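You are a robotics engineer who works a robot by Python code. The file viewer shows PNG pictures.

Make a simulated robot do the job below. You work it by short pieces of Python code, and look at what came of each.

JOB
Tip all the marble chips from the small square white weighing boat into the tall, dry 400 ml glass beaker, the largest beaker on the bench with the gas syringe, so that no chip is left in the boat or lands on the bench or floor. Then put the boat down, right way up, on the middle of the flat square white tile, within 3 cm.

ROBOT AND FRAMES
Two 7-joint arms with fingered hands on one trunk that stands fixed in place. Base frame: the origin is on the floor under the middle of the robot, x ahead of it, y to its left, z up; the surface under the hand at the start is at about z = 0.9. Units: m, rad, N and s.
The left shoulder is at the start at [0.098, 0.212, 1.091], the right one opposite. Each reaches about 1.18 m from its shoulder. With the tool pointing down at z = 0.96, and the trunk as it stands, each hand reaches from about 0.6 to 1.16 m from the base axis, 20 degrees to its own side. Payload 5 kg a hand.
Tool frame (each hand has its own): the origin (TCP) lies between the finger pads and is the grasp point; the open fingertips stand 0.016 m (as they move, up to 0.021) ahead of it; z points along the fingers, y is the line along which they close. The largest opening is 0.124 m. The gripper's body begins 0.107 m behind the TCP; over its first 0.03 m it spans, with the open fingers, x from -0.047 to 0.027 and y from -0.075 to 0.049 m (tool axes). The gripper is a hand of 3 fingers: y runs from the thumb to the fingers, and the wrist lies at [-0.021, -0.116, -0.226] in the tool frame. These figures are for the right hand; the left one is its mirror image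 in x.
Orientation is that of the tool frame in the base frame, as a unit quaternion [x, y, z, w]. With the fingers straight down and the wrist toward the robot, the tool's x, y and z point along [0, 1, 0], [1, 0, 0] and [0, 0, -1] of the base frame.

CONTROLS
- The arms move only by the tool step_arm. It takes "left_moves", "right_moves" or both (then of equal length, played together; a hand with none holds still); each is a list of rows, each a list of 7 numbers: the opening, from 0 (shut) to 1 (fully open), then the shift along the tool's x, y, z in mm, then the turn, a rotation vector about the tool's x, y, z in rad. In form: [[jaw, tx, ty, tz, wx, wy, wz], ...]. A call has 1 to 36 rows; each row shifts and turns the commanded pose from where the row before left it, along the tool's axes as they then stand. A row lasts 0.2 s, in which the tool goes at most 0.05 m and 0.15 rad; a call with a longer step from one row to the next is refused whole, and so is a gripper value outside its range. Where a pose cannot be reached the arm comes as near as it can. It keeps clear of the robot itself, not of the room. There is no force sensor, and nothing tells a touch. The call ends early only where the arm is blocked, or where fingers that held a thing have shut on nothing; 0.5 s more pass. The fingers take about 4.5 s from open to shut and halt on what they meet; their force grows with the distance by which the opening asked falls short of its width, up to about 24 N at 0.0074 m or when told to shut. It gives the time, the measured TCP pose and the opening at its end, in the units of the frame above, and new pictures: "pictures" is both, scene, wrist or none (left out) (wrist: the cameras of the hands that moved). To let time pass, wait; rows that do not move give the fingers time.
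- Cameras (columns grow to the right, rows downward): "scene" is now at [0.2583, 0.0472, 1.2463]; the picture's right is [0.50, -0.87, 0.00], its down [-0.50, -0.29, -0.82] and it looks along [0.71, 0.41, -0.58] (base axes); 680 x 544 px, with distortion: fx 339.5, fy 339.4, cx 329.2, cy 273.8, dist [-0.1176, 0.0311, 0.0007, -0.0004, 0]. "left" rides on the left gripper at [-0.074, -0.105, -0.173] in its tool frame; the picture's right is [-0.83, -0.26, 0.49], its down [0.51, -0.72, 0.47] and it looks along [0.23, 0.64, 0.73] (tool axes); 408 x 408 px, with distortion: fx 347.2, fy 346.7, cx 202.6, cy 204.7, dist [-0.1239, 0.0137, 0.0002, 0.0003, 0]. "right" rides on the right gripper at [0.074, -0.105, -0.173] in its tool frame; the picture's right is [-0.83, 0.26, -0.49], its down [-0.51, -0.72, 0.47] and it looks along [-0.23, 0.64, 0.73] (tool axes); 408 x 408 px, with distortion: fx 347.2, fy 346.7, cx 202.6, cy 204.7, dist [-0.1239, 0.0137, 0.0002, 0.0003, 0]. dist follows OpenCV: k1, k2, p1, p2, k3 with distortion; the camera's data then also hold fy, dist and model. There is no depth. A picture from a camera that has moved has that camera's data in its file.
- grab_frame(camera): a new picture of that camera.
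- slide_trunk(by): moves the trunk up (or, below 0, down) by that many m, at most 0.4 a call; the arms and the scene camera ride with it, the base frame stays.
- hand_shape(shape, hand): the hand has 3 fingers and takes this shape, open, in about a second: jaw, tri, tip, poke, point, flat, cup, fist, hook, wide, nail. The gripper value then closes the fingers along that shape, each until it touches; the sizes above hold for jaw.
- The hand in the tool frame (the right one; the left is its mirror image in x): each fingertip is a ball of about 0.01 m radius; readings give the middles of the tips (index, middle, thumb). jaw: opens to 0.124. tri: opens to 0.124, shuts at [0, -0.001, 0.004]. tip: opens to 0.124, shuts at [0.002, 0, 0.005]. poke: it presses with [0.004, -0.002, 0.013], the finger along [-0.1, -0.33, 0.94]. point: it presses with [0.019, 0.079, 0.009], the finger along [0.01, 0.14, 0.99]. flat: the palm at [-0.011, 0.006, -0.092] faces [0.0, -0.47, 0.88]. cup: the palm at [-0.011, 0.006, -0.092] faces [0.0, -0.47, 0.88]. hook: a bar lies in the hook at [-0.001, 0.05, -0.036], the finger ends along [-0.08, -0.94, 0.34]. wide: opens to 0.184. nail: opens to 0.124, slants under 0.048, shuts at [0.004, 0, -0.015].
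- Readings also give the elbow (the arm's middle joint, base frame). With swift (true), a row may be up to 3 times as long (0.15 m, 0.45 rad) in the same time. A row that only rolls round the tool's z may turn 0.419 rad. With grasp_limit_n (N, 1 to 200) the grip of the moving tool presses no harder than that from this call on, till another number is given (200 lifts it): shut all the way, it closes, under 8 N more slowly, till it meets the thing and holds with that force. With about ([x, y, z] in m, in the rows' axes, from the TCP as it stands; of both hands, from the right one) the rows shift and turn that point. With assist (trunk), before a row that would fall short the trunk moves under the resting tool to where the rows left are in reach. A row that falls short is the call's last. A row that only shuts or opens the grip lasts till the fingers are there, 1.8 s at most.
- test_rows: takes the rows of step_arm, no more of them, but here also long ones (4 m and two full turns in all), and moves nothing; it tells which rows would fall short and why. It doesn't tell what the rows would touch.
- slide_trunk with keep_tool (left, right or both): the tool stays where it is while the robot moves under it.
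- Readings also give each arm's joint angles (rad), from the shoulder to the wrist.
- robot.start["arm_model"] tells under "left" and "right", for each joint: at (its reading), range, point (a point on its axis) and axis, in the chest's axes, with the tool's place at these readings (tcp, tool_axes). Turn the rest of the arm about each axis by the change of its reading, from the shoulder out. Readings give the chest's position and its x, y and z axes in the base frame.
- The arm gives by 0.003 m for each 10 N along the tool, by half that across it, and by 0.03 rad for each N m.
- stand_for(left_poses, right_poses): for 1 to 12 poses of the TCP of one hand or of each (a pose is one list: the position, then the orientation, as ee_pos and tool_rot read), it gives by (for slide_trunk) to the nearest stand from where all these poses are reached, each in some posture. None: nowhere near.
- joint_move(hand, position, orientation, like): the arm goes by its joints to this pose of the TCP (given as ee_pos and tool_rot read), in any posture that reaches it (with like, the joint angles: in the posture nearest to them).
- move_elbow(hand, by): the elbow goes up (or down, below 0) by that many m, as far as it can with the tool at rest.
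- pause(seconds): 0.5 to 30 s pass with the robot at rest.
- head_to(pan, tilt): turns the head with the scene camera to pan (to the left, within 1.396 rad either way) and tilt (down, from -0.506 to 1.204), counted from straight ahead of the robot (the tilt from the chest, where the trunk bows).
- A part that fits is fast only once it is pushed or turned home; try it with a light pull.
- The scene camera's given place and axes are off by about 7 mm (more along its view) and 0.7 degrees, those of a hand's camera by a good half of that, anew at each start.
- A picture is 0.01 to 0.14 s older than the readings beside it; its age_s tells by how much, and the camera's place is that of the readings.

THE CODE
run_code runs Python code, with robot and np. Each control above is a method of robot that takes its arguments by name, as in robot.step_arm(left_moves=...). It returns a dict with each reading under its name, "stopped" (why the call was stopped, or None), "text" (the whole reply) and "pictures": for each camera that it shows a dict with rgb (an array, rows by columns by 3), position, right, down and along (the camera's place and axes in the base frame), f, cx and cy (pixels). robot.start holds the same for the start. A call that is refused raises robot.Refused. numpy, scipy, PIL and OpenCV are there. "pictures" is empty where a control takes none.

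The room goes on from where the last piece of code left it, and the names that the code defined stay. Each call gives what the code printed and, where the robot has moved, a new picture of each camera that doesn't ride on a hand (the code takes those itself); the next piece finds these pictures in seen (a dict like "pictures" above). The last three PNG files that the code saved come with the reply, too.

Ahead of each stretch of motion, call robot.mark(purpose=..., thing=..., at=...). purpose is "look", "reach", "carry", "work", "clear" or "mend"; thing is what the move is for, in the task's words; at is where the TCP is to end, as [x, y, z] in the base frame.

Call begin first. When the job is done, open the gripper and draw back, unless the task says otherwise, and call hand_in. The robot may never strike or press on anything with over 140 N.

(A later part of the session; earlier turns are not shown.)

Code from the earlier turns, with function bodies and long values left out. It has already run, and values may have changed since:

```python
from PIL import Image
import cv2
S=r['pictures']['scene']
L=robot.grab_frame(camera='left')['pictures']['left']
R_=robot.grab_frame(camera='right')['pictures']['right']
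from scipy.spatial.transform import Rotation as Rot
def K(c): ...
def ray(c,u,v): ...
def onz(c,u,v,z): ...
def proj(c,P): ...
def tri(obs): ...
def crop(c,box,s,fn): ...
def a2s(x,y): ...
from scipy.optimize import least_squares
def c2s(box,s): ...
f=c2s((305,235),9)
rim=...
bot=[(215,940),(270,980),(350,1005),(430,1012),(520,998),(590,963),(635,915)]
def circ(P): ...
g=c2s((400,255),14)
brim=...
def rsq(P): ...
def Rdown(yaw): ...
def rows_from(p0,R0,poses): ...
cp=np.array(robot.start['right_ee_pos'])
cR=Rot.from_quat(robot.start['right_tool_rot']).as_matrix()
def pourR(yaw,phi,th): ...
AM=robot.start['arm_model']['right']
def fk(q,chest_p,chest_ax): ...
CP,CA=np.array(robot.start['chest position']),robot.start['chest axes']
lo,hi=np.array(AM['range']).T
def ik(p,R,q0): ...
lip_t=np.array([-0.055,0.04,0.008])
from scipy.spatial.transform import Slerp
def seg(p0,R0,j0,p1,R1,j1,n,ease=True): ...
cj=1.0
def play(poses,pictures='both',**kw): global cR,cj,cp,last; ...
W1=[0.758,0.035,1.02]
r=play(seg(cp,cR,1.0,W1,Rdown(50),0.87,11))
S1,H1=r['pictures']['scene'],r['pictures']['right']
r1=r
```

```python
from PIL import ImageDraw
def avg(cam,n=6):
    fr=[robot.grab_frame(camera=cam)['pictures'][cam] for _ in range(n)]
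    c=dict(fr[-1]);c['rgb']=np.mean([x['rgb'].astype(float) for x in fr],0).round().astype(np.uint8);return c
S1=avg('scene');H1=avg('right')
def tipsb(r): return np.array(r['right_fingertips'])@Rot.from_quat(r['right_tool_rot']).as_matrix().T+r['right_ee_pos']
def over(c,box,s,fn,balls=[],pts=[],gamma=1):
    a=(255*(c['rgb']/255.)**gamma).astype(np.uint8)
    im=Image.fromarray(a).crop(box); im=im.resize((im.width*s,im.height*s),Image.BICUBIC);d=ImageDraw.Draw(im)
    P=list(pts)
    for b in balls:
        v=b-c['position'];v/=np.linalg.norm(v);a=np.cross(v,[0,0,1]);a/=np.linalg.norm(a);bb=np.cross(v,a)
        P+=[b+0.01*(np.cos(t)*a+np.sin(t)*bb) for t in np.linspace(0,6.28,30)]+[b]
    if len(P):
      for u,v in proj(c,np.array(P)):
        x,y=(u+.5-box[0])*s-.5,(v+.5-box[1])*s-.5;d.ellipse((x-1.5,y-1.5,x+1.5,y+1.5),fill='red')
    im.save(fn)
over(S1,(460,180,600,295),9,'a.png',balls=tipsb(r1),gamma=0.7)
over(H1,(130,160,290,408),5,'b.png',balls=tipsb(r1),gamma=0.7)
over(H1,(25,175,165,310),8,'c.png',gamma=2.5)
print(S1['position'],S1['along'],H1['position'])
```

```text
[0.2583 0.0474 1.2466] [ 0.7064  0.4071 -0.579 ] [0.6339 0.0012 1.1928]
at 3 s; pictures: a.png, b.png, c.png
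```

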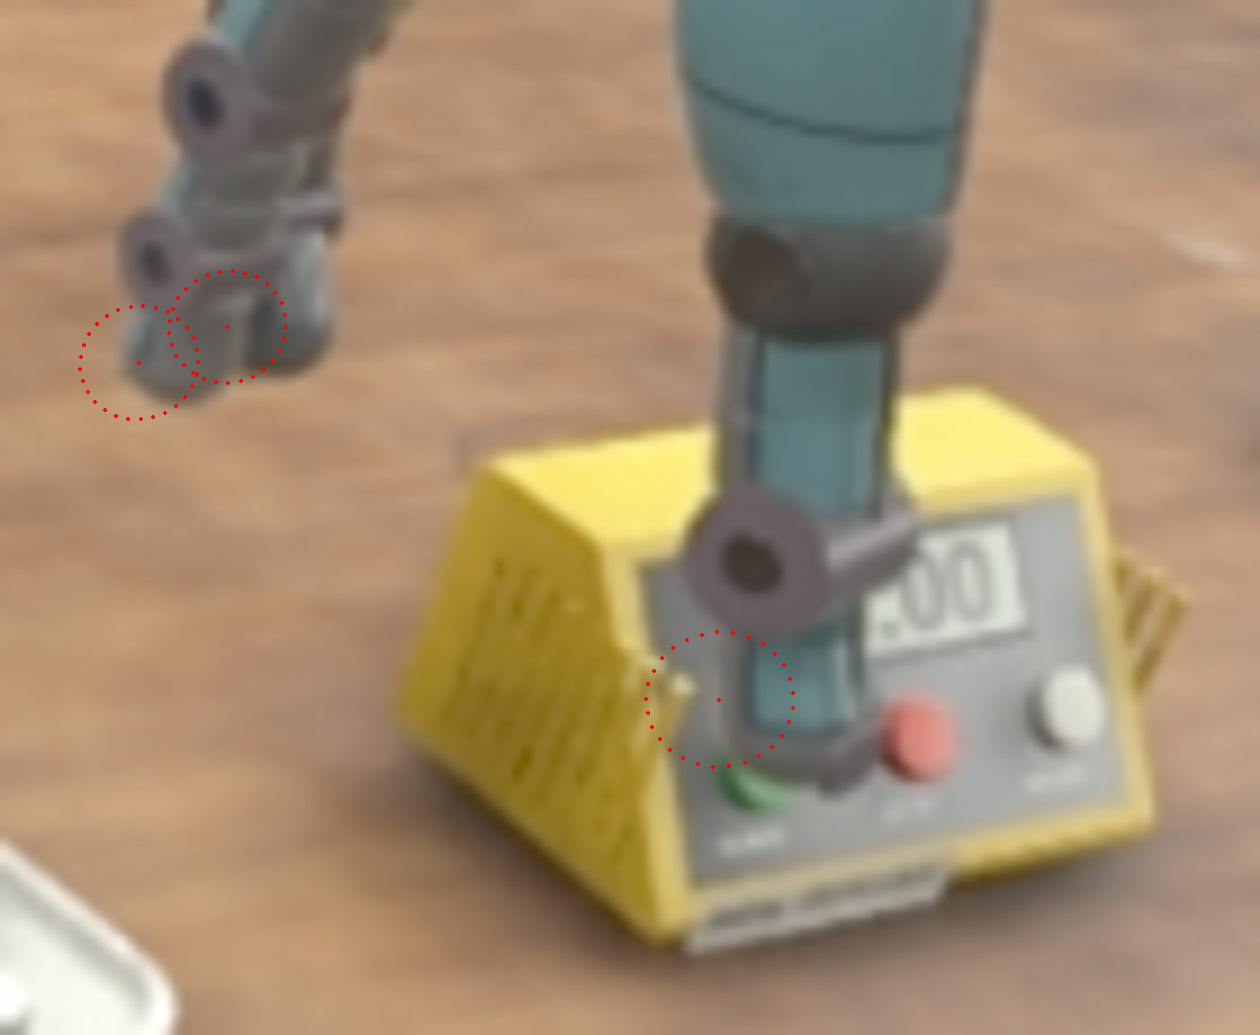

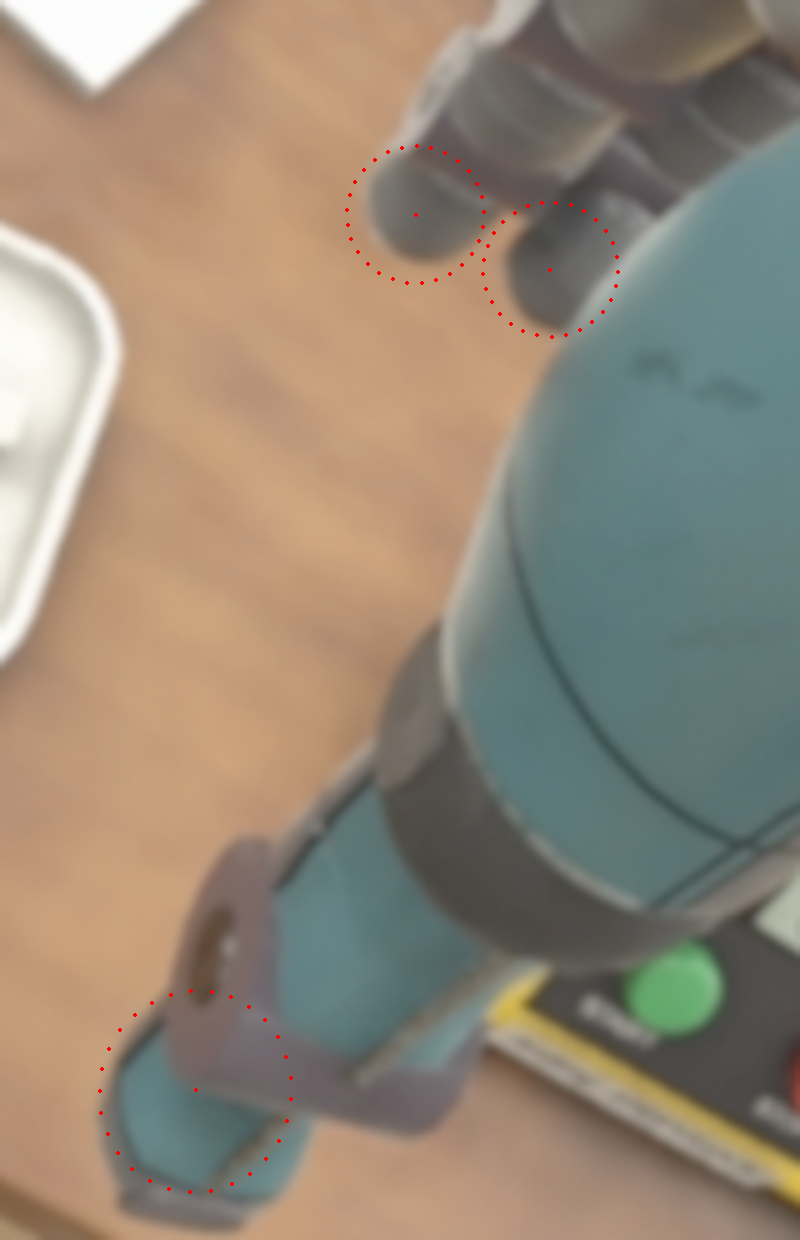

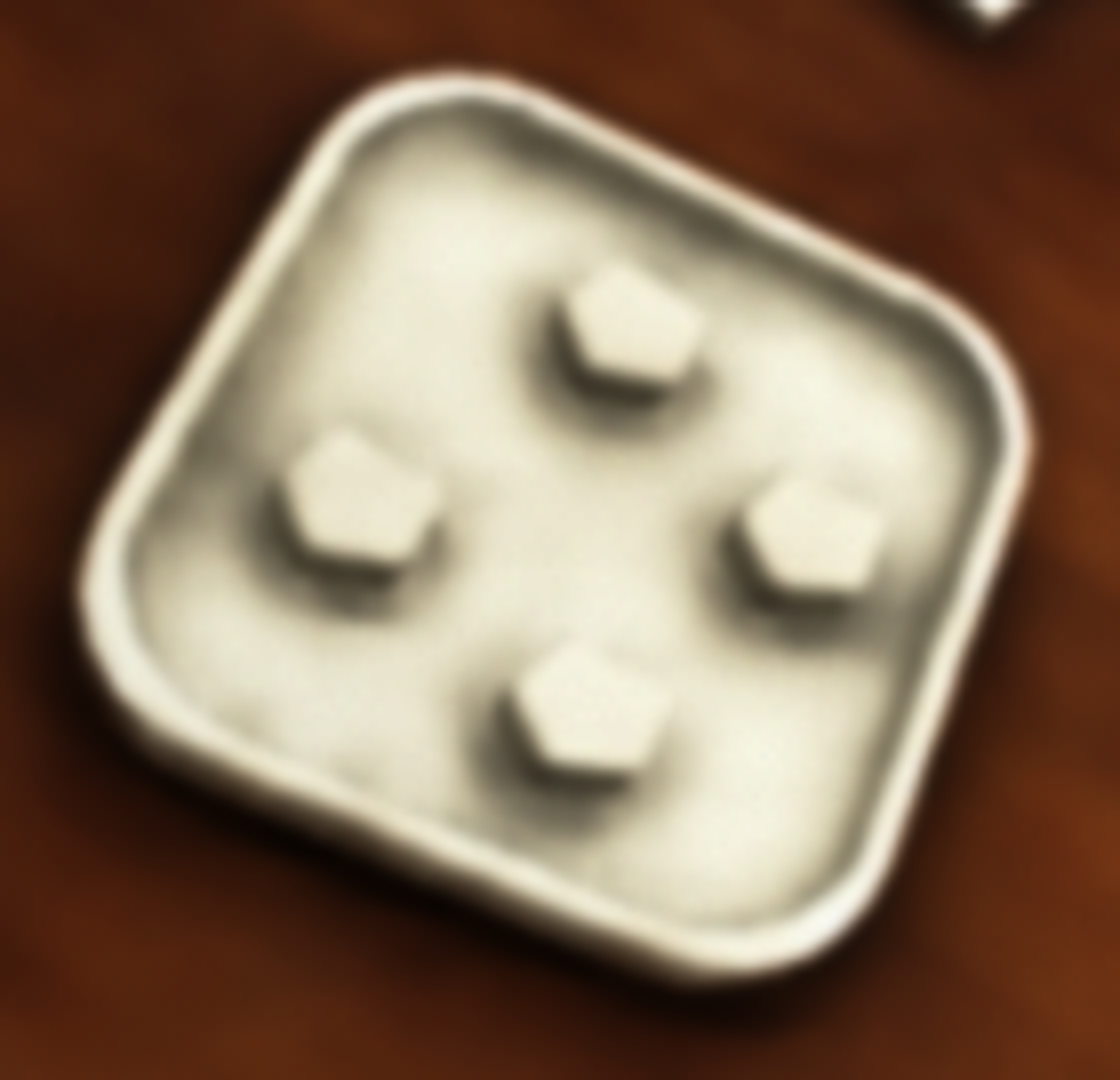

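```python
X0,Y0,RES,N=0.4,-0.3,0.001,1000
gx,gy=np.meshgrid(X0+RES*np.arange(N),Y0+RES*np.arange(N))
def fproj(c,P):
    Q=(P-np.array(c['position']))@np.array([c['right'],c['down'],c['along']]).T
    x,y=Q[...,0]/Q[...,2],Q[...,1]/Q[...,2];k1,k2,p1,p2,k3=c['dist'];r2=x*x+y*y;d=1+k1*r2+k2*r2*r2
    u=c['f']*(x*d+2*p1*x*y+p2*(r2+2*x*x))+c['cx'];v=c['fy']*(y*d+p1*(r2+2*y*y)+2*p2*x*y)+c['cy']
    bad=(Q[...,2]<=0)|(r2>2.5);return np.where(bad,-10,u),np.where(bad,-10,v)
def rect(c,z):
    u,v=fproj(c,np.stack([gx,gy,gx*0+z],-1));return cv2.remap(c['rgb'],u.astype(np.float32),v.astype(np.float32),cv2.INTER_CUBIC)
def wood(a):
    a=a.astype(float);m=(a[...,0]>a[...,1]*1.12)&(a[...,0]<a[...,1]*1.75)&(a[...,1]>a[...,2]*1.1)&(a[...,1]<a[...,2]*1.8)&(a[...,0]>60)
    return m
def hp(a):
    g=np.log(a.astype(np.float32).mean(2)+5);return cv2.GaussianBlur(g,(0,0),1.5)-cv2.GaussianBlur(g,(0,0),7)
def match(c1,c2,z=0.903,w=26,sr=22,thr=0.6):
    A,B=rect(c1,z),rect(c2,z);mA,mB=wood(A),wood(B);a,b=hp(A),hp(B);out=[]
    for i in range(60,N-60,22):
        for j in range(60,N-60,22):
            if gx[i,j]+gy[i,j]<0.76: continue
            if mA[i-w-8:i+w+9,j-w-8:j+w+9].mean()<0.99 or mB[i-w-8:i+w+9,j-w-8:j+w+9].mean()<0.99: continue
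            m=cv2.matchTemplate(b[i-w-sr:i+w+sr+1,j-w-sr:j+w+sr+1],a[i-w:i+w+1,j-w:j+w+1],cv2.TM_CCOEFF_NORMED)
            y,x=np.unravel_index(m.argmax(),m.shape)
            if m.max()<thr or min(x,y)==0 or max(x,y)==2*sr: continue
            dx=.5*(m[y,x-1]-m[y,x+1])/(m[y,x-1]-2*m[y,x]+m[y,x+1]);dy=.5*(m[y-1,x]-m[y+1,x])/(m[y-1,x]-2*m[y,x]+m[y+1,x])
            P=np.array([gx[i,j],gy[i,j],z]);Q=P+RES*np.array([x+dx-sr,y+dy-sr,0])
            out.append((proj(c1,P)[0],proj(c2,Q)[0]))
    return out
V={'S':(S1,0),'R0':(R_,1),'H1':(H1,1),'L':(L,2)}
M={}
for a,b in [('R0','H1'),('S','H1'),('S','R0'),('S','L'),('L','H1'),('L','R0')]:
    M[a,b]=match(V[a][0],V[b][0]);print(a,b,len(M[a,b]))
def corr(c,x):
    Mx=np.array([c['right'],c['down'],c['along']]).T;M2=Mx@Rot.from_rotvec(x[3:6]).as_matrix()
    d=dict(c);d['position']=np.array(c['position'])+Mx@x[:3];d['right'],d['down'],d['along']=M2.T;return d
h3=c2s((0,0),3);hc=c2s((25,175),8);sa=c2s((460,180),9);hb=c2s((130,160),5)
PT={'t1':[('S',a2s(320,185)),('H1',h3(407,229)),('L',(396,203.5))],'t2':[('S',a2s(628,168)),('H1',h3(597,402))],'t3':[('S',a2s(724,339)),('H1',h3(446,536))],'t4':[('S',a2s(373,361)),('H1',h3(221,328))],
'c1':[('S',g(478,318)),('H1',hc(632,325))],'c2':[('S',g(742,317)),('H1',hc(812,535))],'c3':[('S',g(540,520)),('H1',hc(358,500))],'c4':[('S',g(815,497)),('H1',hc(592,712))],
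'red':[('S',sa(920,738)),('H1',h3(896,1131)),('R0',(116,286))],'wh':[('S',sa(1072,708)),('H1',h3(988,1183)),('R0',(137.5,279))]}
TB=tipsb(r1)
KN=[('S',sa(186,345),TB[0],1.5),('S',sa(278,322),TB[1],1.5),('S',sa(785,705),TB[2],2),('H1',hb(428,203),TB[0],3),('H1',hb(568,265),TB[1],3),('H1',hb(210,1095),TB[2],4)]
def cams(x): return {k:corr(c,x[6*i:6*i+6]) for k,(c,i) in V.items()}
def rays(c,uv):
    p=cv2.undistortPointsIter(np.array(uv,float)[:,None],K(c),np.array(c['dist'],float),None,None,(3,50,1e-8))[:,0]
    return np.c_[p,np.ones(len(p))]@np.array([c['right'],c['down'],c['along']])
def res(x,show=False):
    C=cams(x);h=x[18];o=[]
    for (a,b),m in M.items():
        if not m: continue
        m=np.array(m);d=rays(C[a],m[:,0]);P=C[a]['position']+d*((h-C[a]['position'][2])/d[:,2])[:,None]
        d=rays(C[b],m[:,1]);Q=C[b]['position']+d*((h-C[b]['position'][2])/d[:,2])[:,None]
        e=(P-Q)[:,:2]/0.002;o+=list(e.ravel())
        if show: print(a,b,np.median(np.abs(e))*2)
    for k,ob in PT.items():
        P,_=tri([(C[a],*p) for a,p in ob]);e=np.array([proj(C[a],P)[0]-p for a,p in ob]);o+=list(e.ravel()/0.4)
        if show: print(k,P,np.round(e.ravel(),1))
    for a,p,P,s in KN:
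        e=proj(C[a],P)[0]-p;o+=list(e/s)
        if show: print(a,e)
    o+=list(x[:18]/np.r_[.004,.004,.007,[.007]*3,[.0025,.0025,.004,.004,.004,.004]*2])
    return np.array(o)
o=least_squares(res,np.r_[np.zeros(18),0.9],loss='soft_l1',x_scale=0.003);XB=o.x;res(XB,True);print(XB);print(np.sqrt(np.diag(np.linalg.inv(o.jac.T@o.jac))))
```

```text
R0 H1 0
S H1 32
S R0 57
S L 90
L H1 59
L R0 105
S H1 0.4609115471519154
S R0 0.32097295783013735
S L 0.38120245674658215
L H1 0.25146317181878874
L R0 0.27101311497038094
t1 [0.833  0.3215 0.9045] [-0.3 -0.2 -0.3  0.5  0.  -0.4]
t2 [0.8967 0.232  0.9054] [ 0.  0.  0. -0.]
t3 [0.8059 0.1685 0.9059] [ 0.1  0.2  0.1 -0.3]
t4 [0.7433 0.2581 0.9048] [-0.1 -0.1 -0.1  0.3]
c1 [0.7452 0.1274 0.9124] [ 0.   0.   0.  -0.1]
c2 [0.759  0.0992 0.9139] [ 0.1  0.1  0.  -0.3]
c3 [0.711  0.1104 0.9126] [ 0.1  0.1  0.  -0.3]
c4 [0.73   0.0836 0.913 ] [ 0.2  0.2  0.  -0.6]
red [ 0.8718 -0.0626  0.935 ] [-0.1 -0.2 -0.5  0.   0.3  0. ]
wh [ 0.8994 -0.0904  0.9358] [-0.4 -0.3 -0.7 -0.   0.6  0.2]
S [-1.448   1.0145]
S [-1.5871 -0.5861]
S [-0.8186  0.7106]
H1 [-1.0889 -0.8529]
H1 [-1.6069 -2.1032]
H1 [-2.4112 -1.2324]
[ 0.0011 -0.0091  0.0155 -0.0148 -0.      0.0017  0.0006  0.0029  0.0043
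  0.0026 -0.0059  0.0026  0.0017  0.0018  0.0068 -0.0025  0.0001 -0.0024
  0.8992]
[0.0015 0.0013 0.0014 0.0008 0.0027 0.0017 0.0009 0.0011 0.0012 0.0021
 0.0019 0.0024 0.0024 0.0017 0.0021 0.0024 0.0022 0.0023 0.0017]
at 3 s; pictures: none, as the robot has not moved
```

```python
C=cams(XB);Sc,Hc=C['S'],C['H1']
hr=[(450,85),(540,108),(650,165),(780,228),(900,285),(975,335),(1015,430),(995,520),(950,645),(905,780),(865,885),(810,935),(730,955),(640,930),(500,865),(350,797),(210,735),(135,680),(103,590),(135,495),(200,385),(270,260),(335,150),(385,105)]
for z in (0.908,0.91,0.912,0.914,0.916):
    print(z,rsq([onz(Sc,*g(*p),z) for p in brim]));print(z,rsq([onz(Hc,*hc(*p),z) for p in hr]))
for z in (0.9,0.903): print('bot',z,circ([onz(Sc,*f(*p),z) for p in bot]))
for z in (1.0,1.005,1.01,1.015): print('rim',z,circ([onz(Sc,*f(*p),z) for p in rim]))
def boatline(c,yaw,z,h=0.0435,rr=0.018,n=6):
    P=[]
    for k in range(4):
        a0=k*np.pi/2;cc=(h-rr)*np.sqrt(2)*np.array([np.cos(a0+np.pi/4),np.sin(a0+np.pi/4)])
        for t in np.linspace(0,np.pi/2,n): P.append(cc+rr*np.array([np.cos(a0+t),np.sin(a0+t)]))
        for t in (-.5,0,.5): P.append(h*np.array([np.cos(a0),np.sin(a0)])+t*(h-rr)*np.array([-np.sin(a0),np.cos(a0)]))
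    P=np.array(P);a=np.radians(yaw);P=P@np.array([[np.cos(a),np.sin(a)],[-np.sin(a),np.cos(a)]])+c[:2];return np.c_[P,np.full(len(P),z)]
bx=rsq([onz(Hc,*hc(*p),0.912) for p in hr])
pts=np.r_[boatline(bx[0],bx[1],0.912,0.0425,0.017),boatline(bx[0],bx[1],0.8995,0.0425,0.017)]
over(Sc,(400,255,490,320),14,'a.png',pts=pts,gamma=1.5)
over(Hc,(25,175,165,310),8,'c.png',pts=pts,gamma=1)
```

```text
0.908 (array([ 0.7413,  0.1079, -0.6087,  0.0433,  0.0175,  0.0437]), np.float64(-34.87563480826384), np.float64(0.0005585108993800002))
0.908 (array([ 0.7381,  0.1089, -0.6201,  0.0431,  0.0173,  0.0431]), np.float64(-35.53174112613785), np.float64(0.0002060065641194066))
0.91 (array([ 0.7386,  0.1076, -0.6087,  0.0431,  0.0174,  0.0435]), np.float64(-34.875634749571866), np.float64(0.000555196609888335))
0.91 (array([ 0.7374,  0.1081, -0.6201,  0.0428,  0.0172,  0.0428]), np.float64(-35.53174113464791), np.float64(0.000204538362752806))
0.912 (array([ 0.7358,  0.1073, -0.6087,  0.0428,  0.0173,  0.0432]), np.float64(-34.875634711819394), np.float64(0.0005518823203966649))
0.912 (array([ 0.7367,  0.1073, -0.6201,  0.0425,  0.0171,  0.0424]), np.float64(-35.53174114729323), np.float64(0.0002030701613862049))
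0.914 (array([ 0.733 ,  0.107 , -0.6087,  0.0425,  0.0172,  0.043 ]), np.float64(-34.87563463612765), np.float64(0.0005485680309050058))
0.914 (array([ 0.736 ,  0.1065, -0.6201,  0.0422,  0.0169,  0.0421]), np.float64(-35.53174116510359), np.float64(0.00020160196001960898))
0.916 (array([ 0.7303,  0.1067, -0.6087,  0.0423,  0.0171,  0.0427]), np.float64(-34.875634568760496), np.float64(0.0005452537414133588))
0.916 (array([ 0.7353,  0.1057, -0.6201,  0.0419,  0.0168,  0.0418]), np.float64(-35.53174117864801), np.float64(0.0002001337586530095))
bot 0.9 (array([0.5877, 0.202 ]), np.float64(0.039317993848093924), np.float64(0.00015277435787905565))
bot 0.903 (array([0.585 , 0.2008]), np.float64(0.03897613001316803), np.float64(0.00015144600862340406))
rim 1.0 (array([0.5951, 0.2033]), np.float64(0.04205859703656647), np.float64(0.0004940659458566515))
rim 1.005 (array([0.5886, 0.2003]), np.float64(0.0412003706096053), np.float64(0.00048398428642736454))
rim 1.01 (array([0.582 , 0.1973]), np.float64(0.04034214418264451), np.float64(0.00047390262699808795))
rim 1.015 (array([0.5755, 0.1943]), np.float64(0.039483917755683405), np.float64(0.0004638209675688327))
at 3 s; pictures: a.png, c.png
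```

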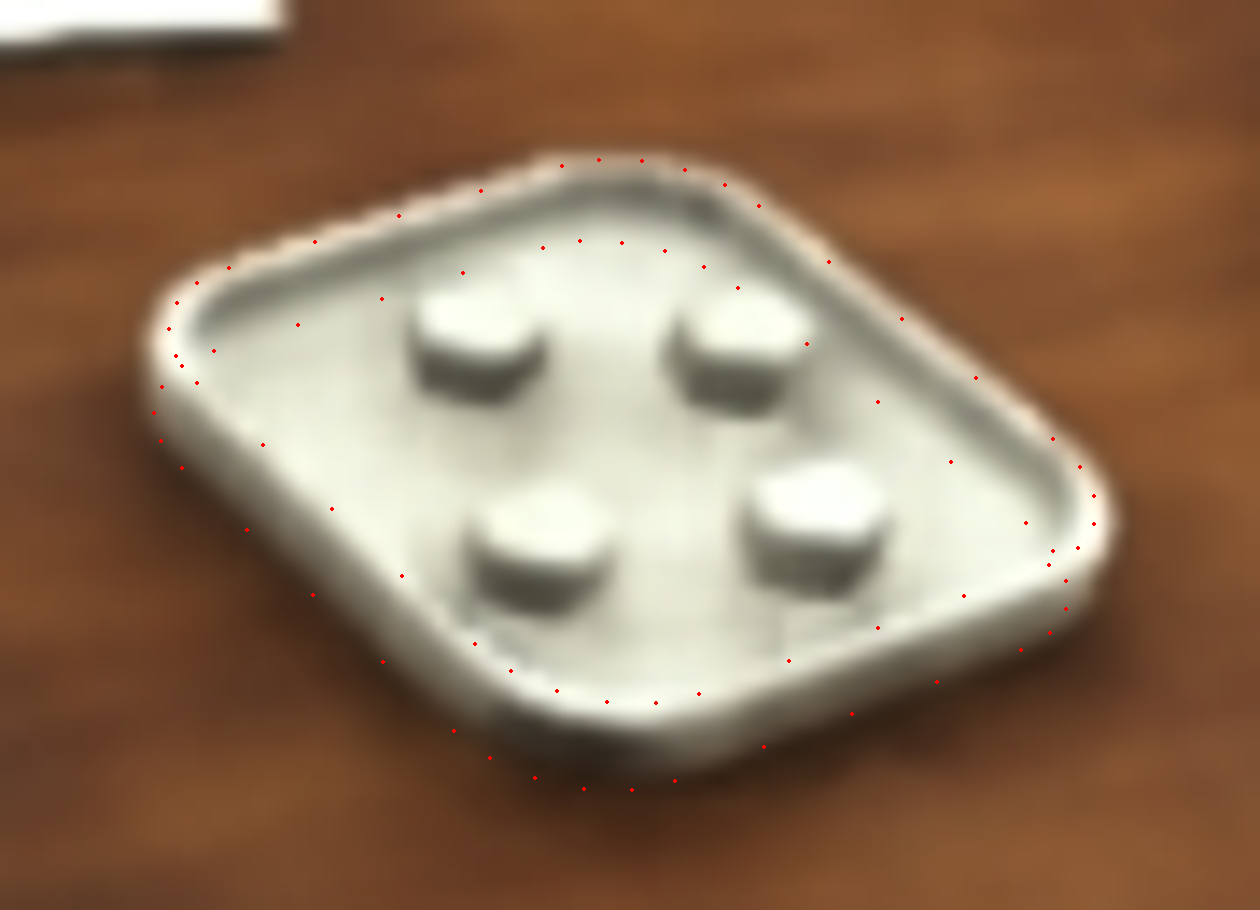

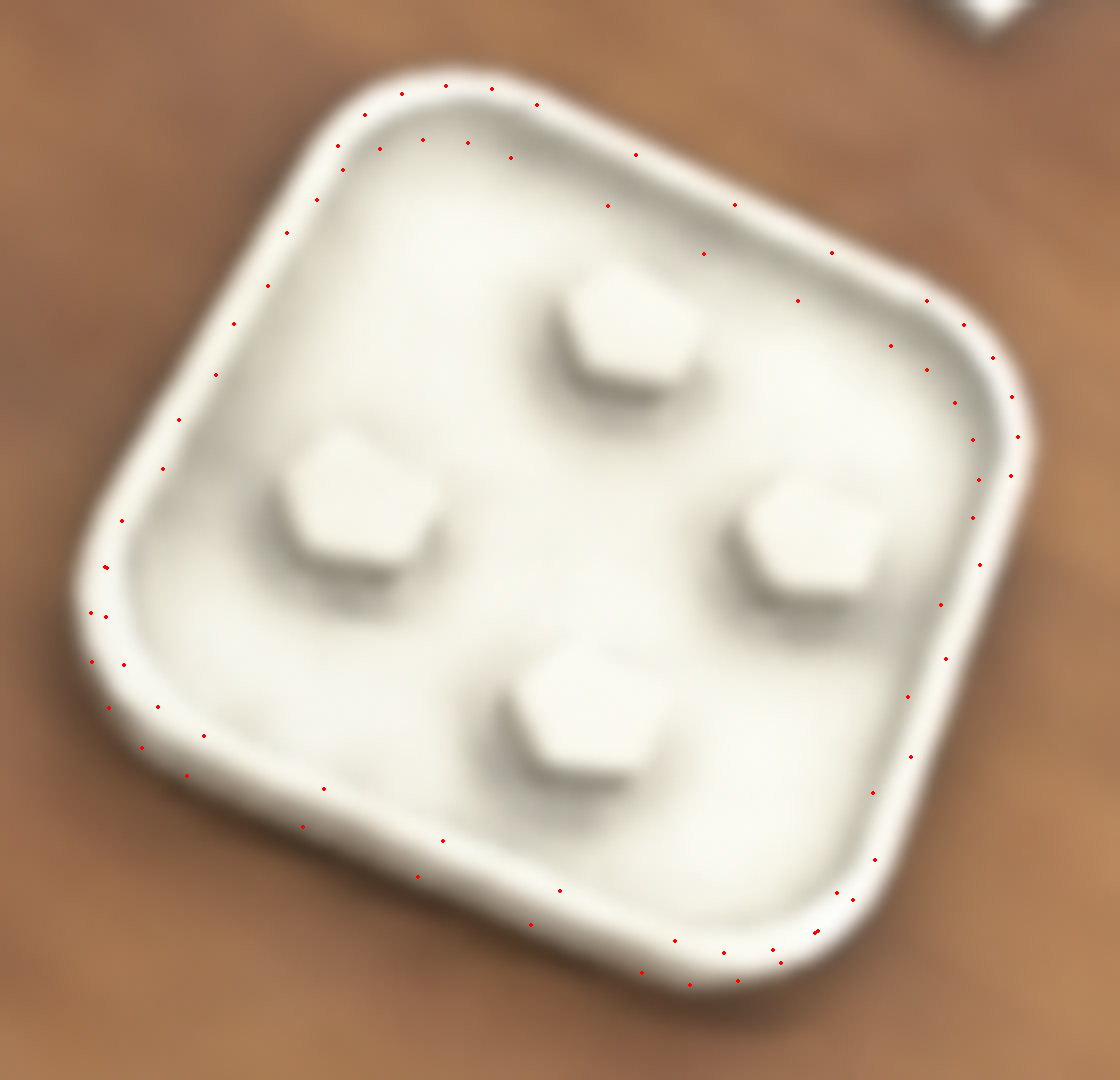

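```python
BC=np.array([0.737,0.1076,0.0]);GR=Rdown(54.5)
G=BC+GR[:,0]*0.012+GR[:,1]*0.0005
def bez(P,t):
    P=[np.array(p,float) for p in P]
    while len(P)>1: P=[a*(1-t)+b*t for a,b in zip(P,P[1:])]
    return P[0]
sl=Slerp([0,1],Rot.from_matrix([cR,GR]))
poses=[(bez([cp,G+[0,0,0.995],G+[0,0,0.95]],t),sl(t).as_matrix(),0.87-0.03*(t>0.5)) for t in (0.12,0.3,0.52,0.76,1)]
poses+=[(G+[0,0,z],GR,0.84) for z in (0.937,0.927,0.921)]
robot.mark(purpose='reach',thing='weighing boat',at=list(map(float,G+[0,0,0.917])))
r=play(poses);r2=r
def snap():
    return corr(avg('scene',4),XB[:6]),corr(avg('right',4),XB[6:12])
S2,H2=snap()
over(S2,(385,225,505,330),10,'a.png',balls=tipsb(r),gamma=0.8)
over(H2,(80,150,340,408),4,'b.png',balls=tipsb(r),pts=boatline(BC,-35.5,0.911,0.0426,0.017),gamma=0.8)
```

```text
stopped None t 4.8
pos [0.7254, 0.115, 0.9217] err [-0.0021  0.      0.0007] rot err [ 0.0019 -0.0006  0.0005]
right_grip_width 0.1035
right_fingertips [[0.0078, 0.062, 0.0046], [-0.0145, 0.0613, 0.0049], [0.0001, -0.0629, 0.0026]]
right_joint angles [1.997, 0.452, -1.203, 1.82, 1.23, -1.279, 0.363]
right_elbow [0.5373, -0.3942, 1.0152]
chest position [0.0803, 0.0004, 1.102]
tips base [[0.7551 0.17   0.917 ]
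 [0.7728 0.1565 0.9167]
 [0.6888 0.0639 0.9192]]
at 5 s; pictures: scene, a.png, b.png
```

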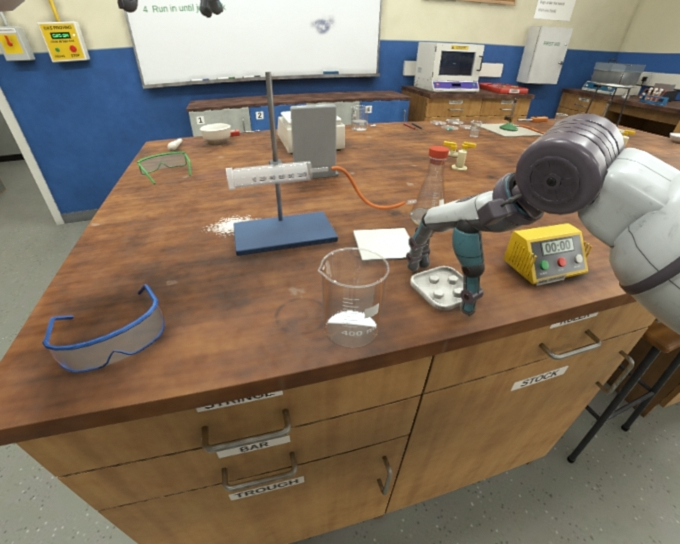

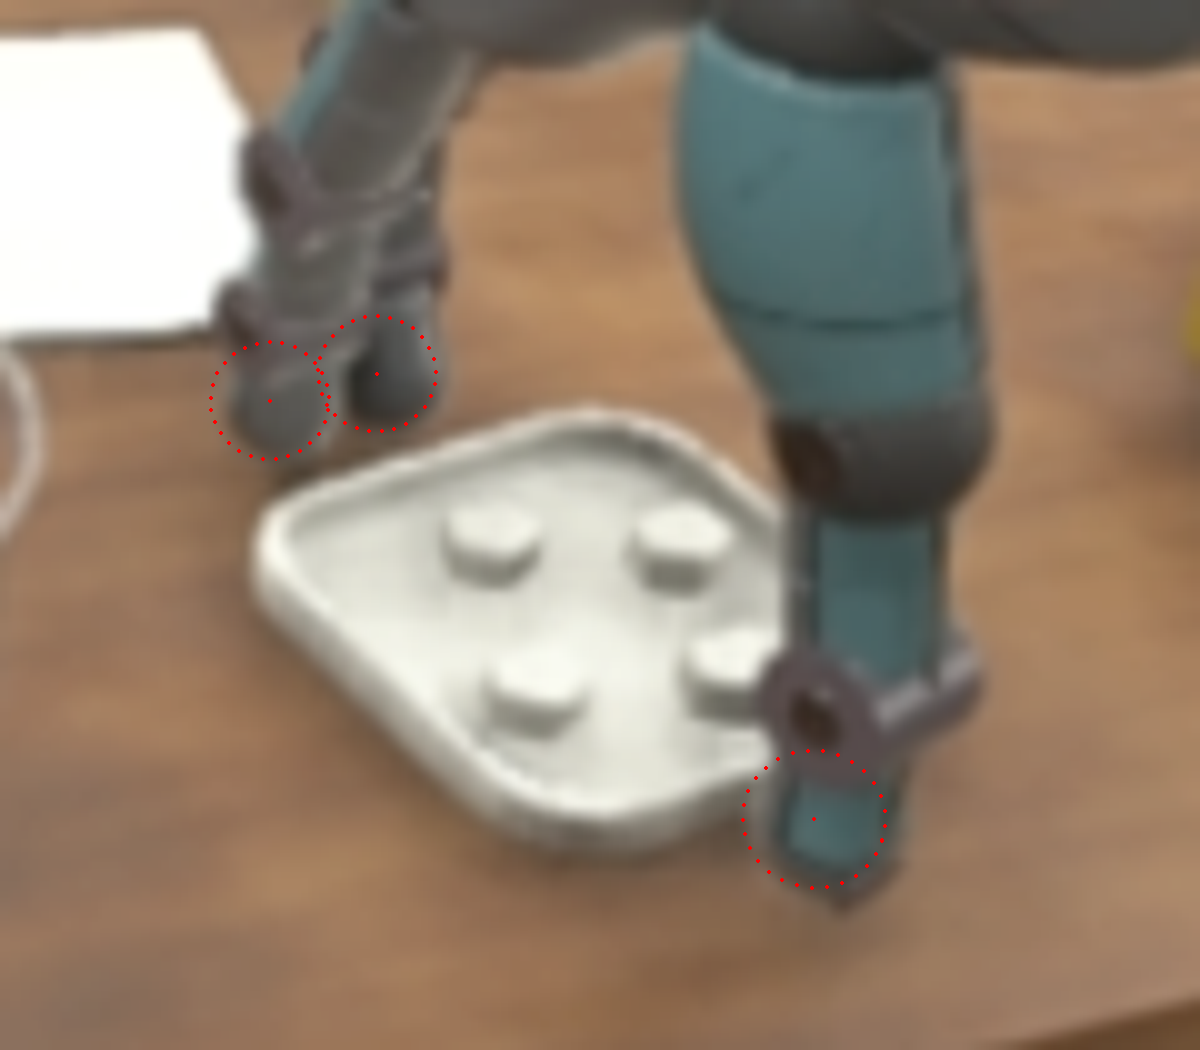

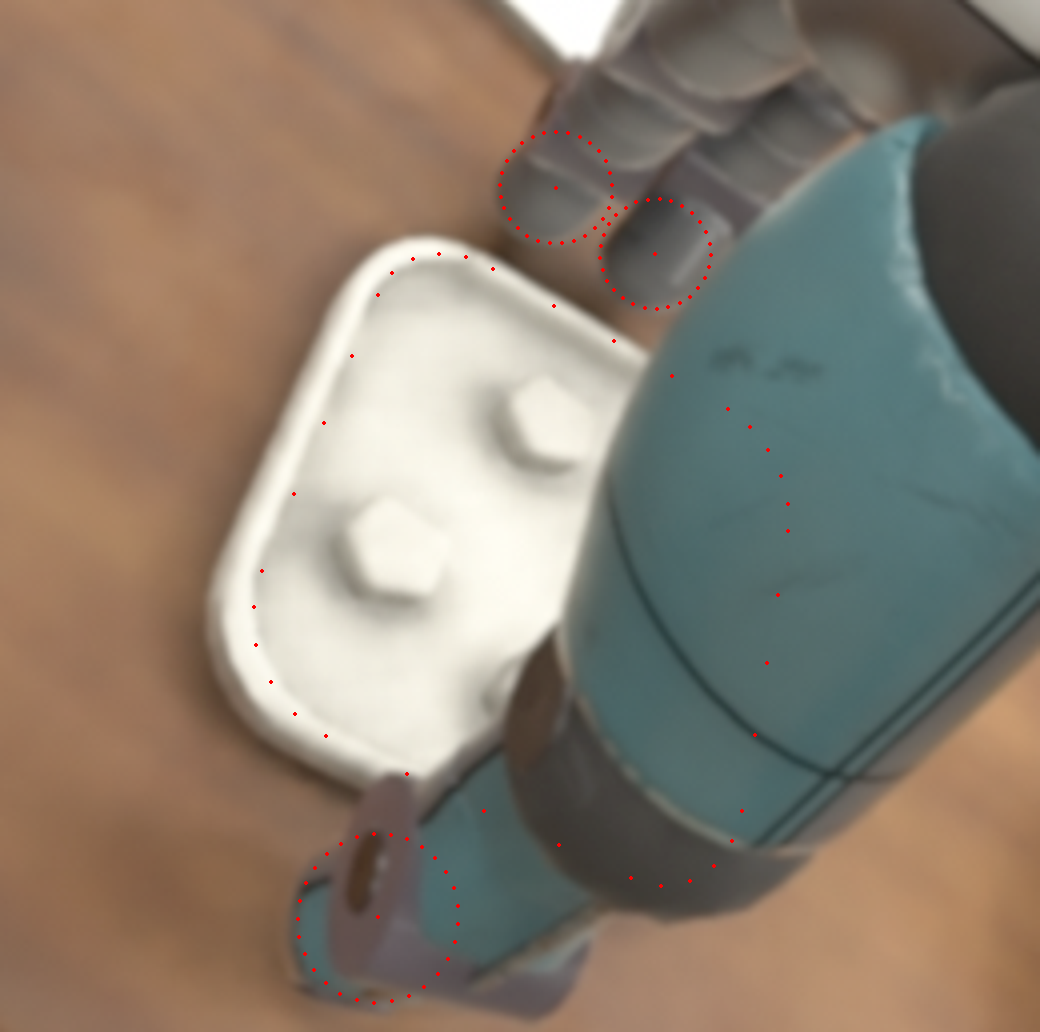

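```python
H2raw=avg('right',4);V['H2']=(H2raw,1)
for a,b in [('H1','H2'),('S','H2'),('L','H2')]:
    M[a,b]=match(V[a][0],V[b][0],z=0.9);print(a,b,len(M[a,b]))
k2=c2s((80,150),4)
h2r=[(630,353),(560,310),(490,267),(430,248),(385,262),(355,300),(320,375),(280,465),(245,545),(233,610),(245,670),(285,720),(350,755)]
PT['c1'].append(('H2',k2(548,418)));PT['c3'].append(('H2',k2(397,547)))
TB2=tipsb(r2);s2=c2s((385,225),10)
KN+=[('S',s2(280,400),TB2[0],1.2),('S',s2(390,372),TB2[1],1.2),('S',s2(830,825),TB2[2],1.5),('H2',k2(558,190),TB2[0],2),('H2',k2(660,255),TB2[1],2)]
def sd(P,x):
    c,s=np.cos(x[2]),np.sin(x[2]);Q=(P[:,:2]-x[:2])@np.array([[c,-s],[s,c]]);q=np.abs(Q)-(x[3]-x[4])
    return np.linalg.norm(np.maximum(q,0),axis=1)+np.minimum(q.max(1),0)-x[4]
RIM={'S':[g(*p) for p in brim],'H1':[hc(*p) for p in hr],'H2':[k2(*p) for p in h2r]}
def res2(x,show=False):
    o=list(res(x[:19],show));C=cams(x)
    for k,uv in RIM.items():
        d=rays(C[k],uv);P=C[k]['position']+d*((x[24]-C[k]['position'][2])/d[:,2])[:,None];e=sd(P,x[19:24]);o+=list(e/0.0008)
        if show: print(k,np.round(e*1000,1))
    return np.array(o)
o=least_squares(res2,np.r_[XB[:19],0.737,0.1076,-0.62,0.0426,0.017,0.911],loss='soft_l1',x_scale=0.003);XB2=o.x;res2(XB2,True);print(XB2);print(np.sqrt(np.diag(np.linalg.inv(o.jac.T@o.jac))))
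crop(H2raw,(0,0,408,408),3,'a.png')
```

```text
H1 H2 68
S H2 42
L H2 31
S H1 0.6138744327485735
S R0 0.34294287936798007
S L 0.41812639517146977
L H1 0.278599333428442
L R0 0.3369430692292674
H1 H2 0.594085331499794
S H2 0.6362278855252257
L H2 0.6389004451682889
t1 [0.8347 0.3281 0.9009] [-0.4 -0.2 -0.7  0.6 -0.1 -0.7]
t2 [0.9011 0.2381 0.9009] [ 0.   0.1  0.1 -0.1]
t3 [0.8095 0.1723 0.9013] [ 0.2  0.2  0.1 -0.5]
t4 [0.7448 0.2629 0.9007] [-0.1 -0.2 -0.1  0.4]
c1 [0.748  0.1299 0.9077] [-0.   0.2 -0.3 -0.2  0.8  0.1]
c2 [0.7625 0.1012 0.9092] [ 0.2  0.2  0.1 -0.6]
c3 [0.7136 0.112  0.908 ] [ 0.2  0.2 -0.1 -0.3  0.2 -0.3]
c4 [0.7333 0.085  0.9083] [ 0.3  0.3  0.1 -0.8]
red [ 0.8756 -0.0611  0.9321] [-0.1 -0.3 -0.8 -0.2  0.5  0. ]
wh [ 0.9035 -0.0886  0.9328] [-0.5 -0.4 -0.8 -0.2  0.7  0.3]
S [-0.2217  0.6579]
S [-0.3069 -0.876 ]
S [-0.5018  0.0478]
H1 [-3.342 -1.567]
H1 [-3.533  -2.5998]
H1 [-8.1282 -1.7124]
S [ 0.6166 -0.5599]
S [ 0.3119 -0.3707]
S [-0.824  -1.5004]
H2 [-2.6667 -1.3413]
H2 [-3.1287 -0.7669]
S [ 0.1 -0.2 -0.1  1.   1.8  1.1  0.8  0.3  0.1 -0.7 -0.9 -0.1  0.3  0.4
  1.   0.7  1.  -0.2 -0.3 -0.4]
H1 [ 0.1 -0.1 -0.4 -0.2  0.1 -0.1 -0.5 -0.3 -0.3 -0.   0.  -0.2  0.   0.2
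 -0.3 -0.6 -0.7 -0.5 -0.4 -0.3 -0.5 -0.3 -0.3 -0.4]
H2 [-0.3  0.1  0.4 -0.1 -0.4  0.   0.4  0.6  0.6  0.   0.4  0.5  0.6]
[ 0.0044 -0.0065  0.01   -0.0135 -0.012  -0.0024  0.0049  0.0063  0.0059
  0.0143 -0.0166  0.001  -0.0046  0.0024 -0.0006 -0.0109 -0.0065 -0.0052
  0.8958  0.7398  0.1093 -0.6091  0.0436  0.0178  0.9067]
[0.0016 0.001  0.001  0.0007 0.0025 0.0019 0.0007 0.0008 0.0009 0.0019
 0.0013 0.0022 0.0024 0.0016 0.0019 0.0023 0.0028 0.0025 0.0011 0.0008
 0.0005 0.0085 0.0002 0.0009 0.0012]
at 5 s; pictures: a.png
```

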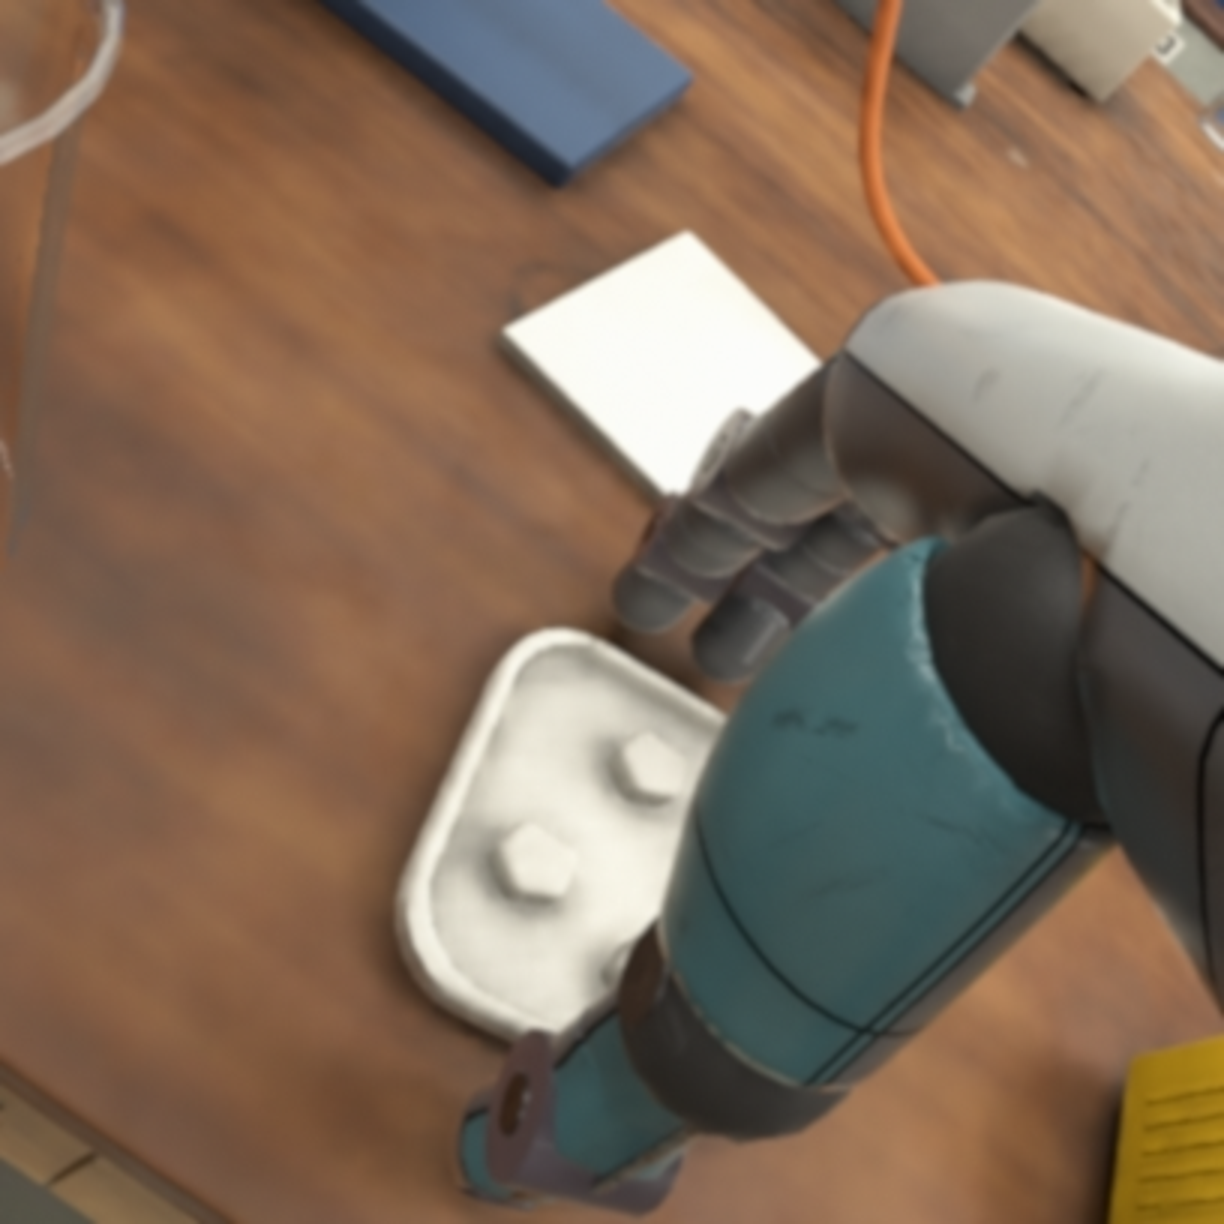

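```python
TCPS={'R0':np.array(robot.start['right_ee_pos']),'H1':np.array(r1['right_ee_pos']),'H2':np.array(r2['right_ee_pos'])}
KN0=list(KN);KNk=['H1']*6+['H2']*5
V0=dict(V)
def mv(k,y,P): return Rot.from_rotvec(y[3:]).apply(P-TCPS[k])+TCPS[k]+y[:3]
def res3(x,show=False):
    global KN
    Y={k:x[25+6*i:31+6*i] for i,k in enumerate(TCPS)}
    for k,y in Y.items():
        c=dict(V0[k][0]);c['position']=mv(k,y,c['position'])
        for a in ('right','down','along'): c[a]=Rot.from_rotvec(y[3:]).apply(c[a])
        V[k]=(c,1)
    KN=[(a,p,mv(k,Y[k],P),s) for (a,p,P,s),k in zip(KN0,KNk)]
    return np.r_[res2(x[:25],show),x[25:]/np.tile([.001]*3+[.003]*3,len(TCPS))]
PT['t1'].append(('H2',h3(690,230)));PT['t4'].append(('H2',h3(500,329)))
o=least_squares(res3,np.r_[XB2,np.zeros(18)],loss='soft_l1',x_scale=0.003);XB3=o.x;res3(XB3,True);print(XB3[:19]);print(XB3[19:25]);print(XB3[25:].reshape(-1,6));print(np.sqrt(np.diag(np.linalg.inv(o.jac.T@o.jac)))[18:25])
C=cams(XB3);Sc=C['S']
print('bot',circ([onz(Sc,*f(*p),XB3[18]+0.001) for p in bot]))
for z in (0.995,1.0,1.005,1.01):
    c_,r_,_=circ([onz(Sc,*f(*p),z) for p in rim]);print('rim',z,c_,r_,[round(np.linalg.norm(onz(C['H2'],*h3(*p),z)[:2]-c_),4) for p in [(113,10),(100,70),(60,115),(5,150)]])
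```

```text
S H1 0.4215727289574589
S R0 0.27381564444245615
S L 0.3524514845198723
L H1 0.2644762265784917
L R0 0.23496160157641943
H1 H2 0.36204974680009716
S H2 0.46108463748517625
L H2 0.3659380331247908
t1 [0.8325 0.3231 0.905 ] [-0.2 -0.4  0.1  0.5 -0.  -0.5 -1.   0.1]
t2 [0.8958 0.2336 0.9055] [ 0.  0.  0. -0.]
t3 [0.8048 0.1701 0.9062] [ 0.1  0.2  0.1 -0.4]
t4 [0.7425 0.2599 0.9052] [-0.1 -0.3  0.1  0.3 -0.4  0.2]
c1 [0.7439 0.1292 0.9126] [-0.1  0.1 -0.2 -0.1  0.6  0.2]
c2 [0.7578 0.1009 0.9142] [ 0.2  0.1  0.  -0.4]
c3 [0.7098 0.1121 0.9129] [ 0.1  0.1  0.  -0.2  0.  -0.2]
c4 [0.7288 0.0853 0.9134] [ 0.2  0.2  0.  -0.6]
red [ 0.8712 -0.0614  0.9347] [ 0.1 -0.  -0.   0.  -0.  -0. ]
wh [ 0.8988 -0.0892  0.9354] [-0.3 -0.2 -0.2 -0.1  0.4  0.2]
S [-0.966   1.2646]
S [-1.1173 -0.3321]
S [-0.332   1.0759]
H1 [-0.5523  0.097 ]
H1 [-1.106  -1.2203]
H1 [-1.4811 -0.2631]
S [ 0.679  -0.3325]
S [ 0.3303 -0.1894]
S [ 0.1467 -1.092 ]
H2 [0.1008 0.3575]
H2 [-0.6905  0.6123]
S [ 0.  -0.5 -0.4  0.7  1.5  0.9  0.9  0.4  0.3 -0.5 -0.5  0.   0.4  0.5
  1.1  0.8  1.1 -0.1 -0.2 -0.3]
H1 [ 0.2 -0.1 -0.4 -0.2  0.2  0.1 -0.4 -0.3 -0.3 -0.1 -0.1 -0.3 -0.1  0.
 -0.5 -0.8 -0.8 -0.4 -0.2 -0.1 -0.3 -0.1 -0.2 -0.3]
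H2 [-0.3  0.   0.3 -0.2 -0.5 -0.1  0.3  0.5  0.6 -0.   0.2  0.2  0.3]
[-0.0009 -0.0094  0.0155 -0.0149  0.0002  0.0021  0.0004  0.002   0.0039
  0.0019 -0.0067  0.0036  0.0006  0.0017  0.0064 -0.0041 -0.0003 -0.0017
  0.8992]
[ 0.7357  0.1092 -0.6199  0.0428  0.0176  0.9115]
[[-0.0005 -0.0008  0.0003  0.0008  0.0007  0.0031]
 [-0.0006  0.0009 -0.0003  0.0012 -0.0001 -0.0005]
 [ 0.0018 -0.0003  0.0002  0.0012  0.0009 -0.0014]]
[0.0019 0.0017 0.001  0.0088 0.0002 0.0009 0.0019]
bot (array([0.5869, 0.2038]), np.float64(0.03932103123745233), np.float64(0.0001529054951487455))
rim 0.995 [0.601  0.2082] 0.042944150976436925 [np.float64(0.0308), np.float64(0.025), np.float64(0.0229), np.float64(0.0241)]
rim 1.0 [0.5944 0.2052] 0.04208614523062771 [np.float64(0.0341), np.float64(0.031), np.float64(0.0298), np.float64(0.0304)]
rim 1.005 [0.5879 0.2022] 0.04122813948481696 [np.float64(0.0385), np.float64(0.0373), np.float64(0.0367), np.float64(0.0369)]
rim 1.01 [0.5814 0.1992] 0.040370133739011806 [np.float64(0.0437), np.float64(0.0439), np.float64(0.0436), np.float64(0.0435)]
at 5 s; pictures: none, as the robot has not moved
```

```python
BC=np.array([0.7362,0.1087,0.0]);G=BC+GR[:,0]*0.011+GR[:,1]*0.0005
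def snap():
    return corr(avg('scene',4),XB3[:6]),corr(avg('right',4),XB3[6:12])
r=play([(G+[0,0,0.917],GR,0.81),(G+[0,0,0.914],GR,0.79)]);r3=r
S3,H3=snap()
over(S3,(385,225,505,330),10,'a.png',gamma=0.8)
over(H3,(80,150,340,408),4,'b.png',gamma=0.8)
```

```text
stopped None t 5.7
pos [0.7269, 0.1146, 0.9168] err [-0.0006 -0.0009  0.0028] rot err [-0.005  -0.0026  0.0024]
right_grip_width 0.0971
right_fingertips [[0.0081, 0.0562, 0.0059], [-0.0159, 0.0593, 0.006], [0.0003, -0.053, 0.0045]]
right_joint angles [1.986, 0.452, -1.204, 1.82, 1.22, -1.271, 0.361]
right_elbow [0.536, -0.3921, 1.0127]
chest position [0.0822, 0.0007, 1.1036]
tips base [[0.7531 0.165  0.9112]
 [0.7744 0.1535 0.9111]
 [0.6958 0.0717 0.912 ]]
at 6 s; pictures: scene, a.png, b.png
```

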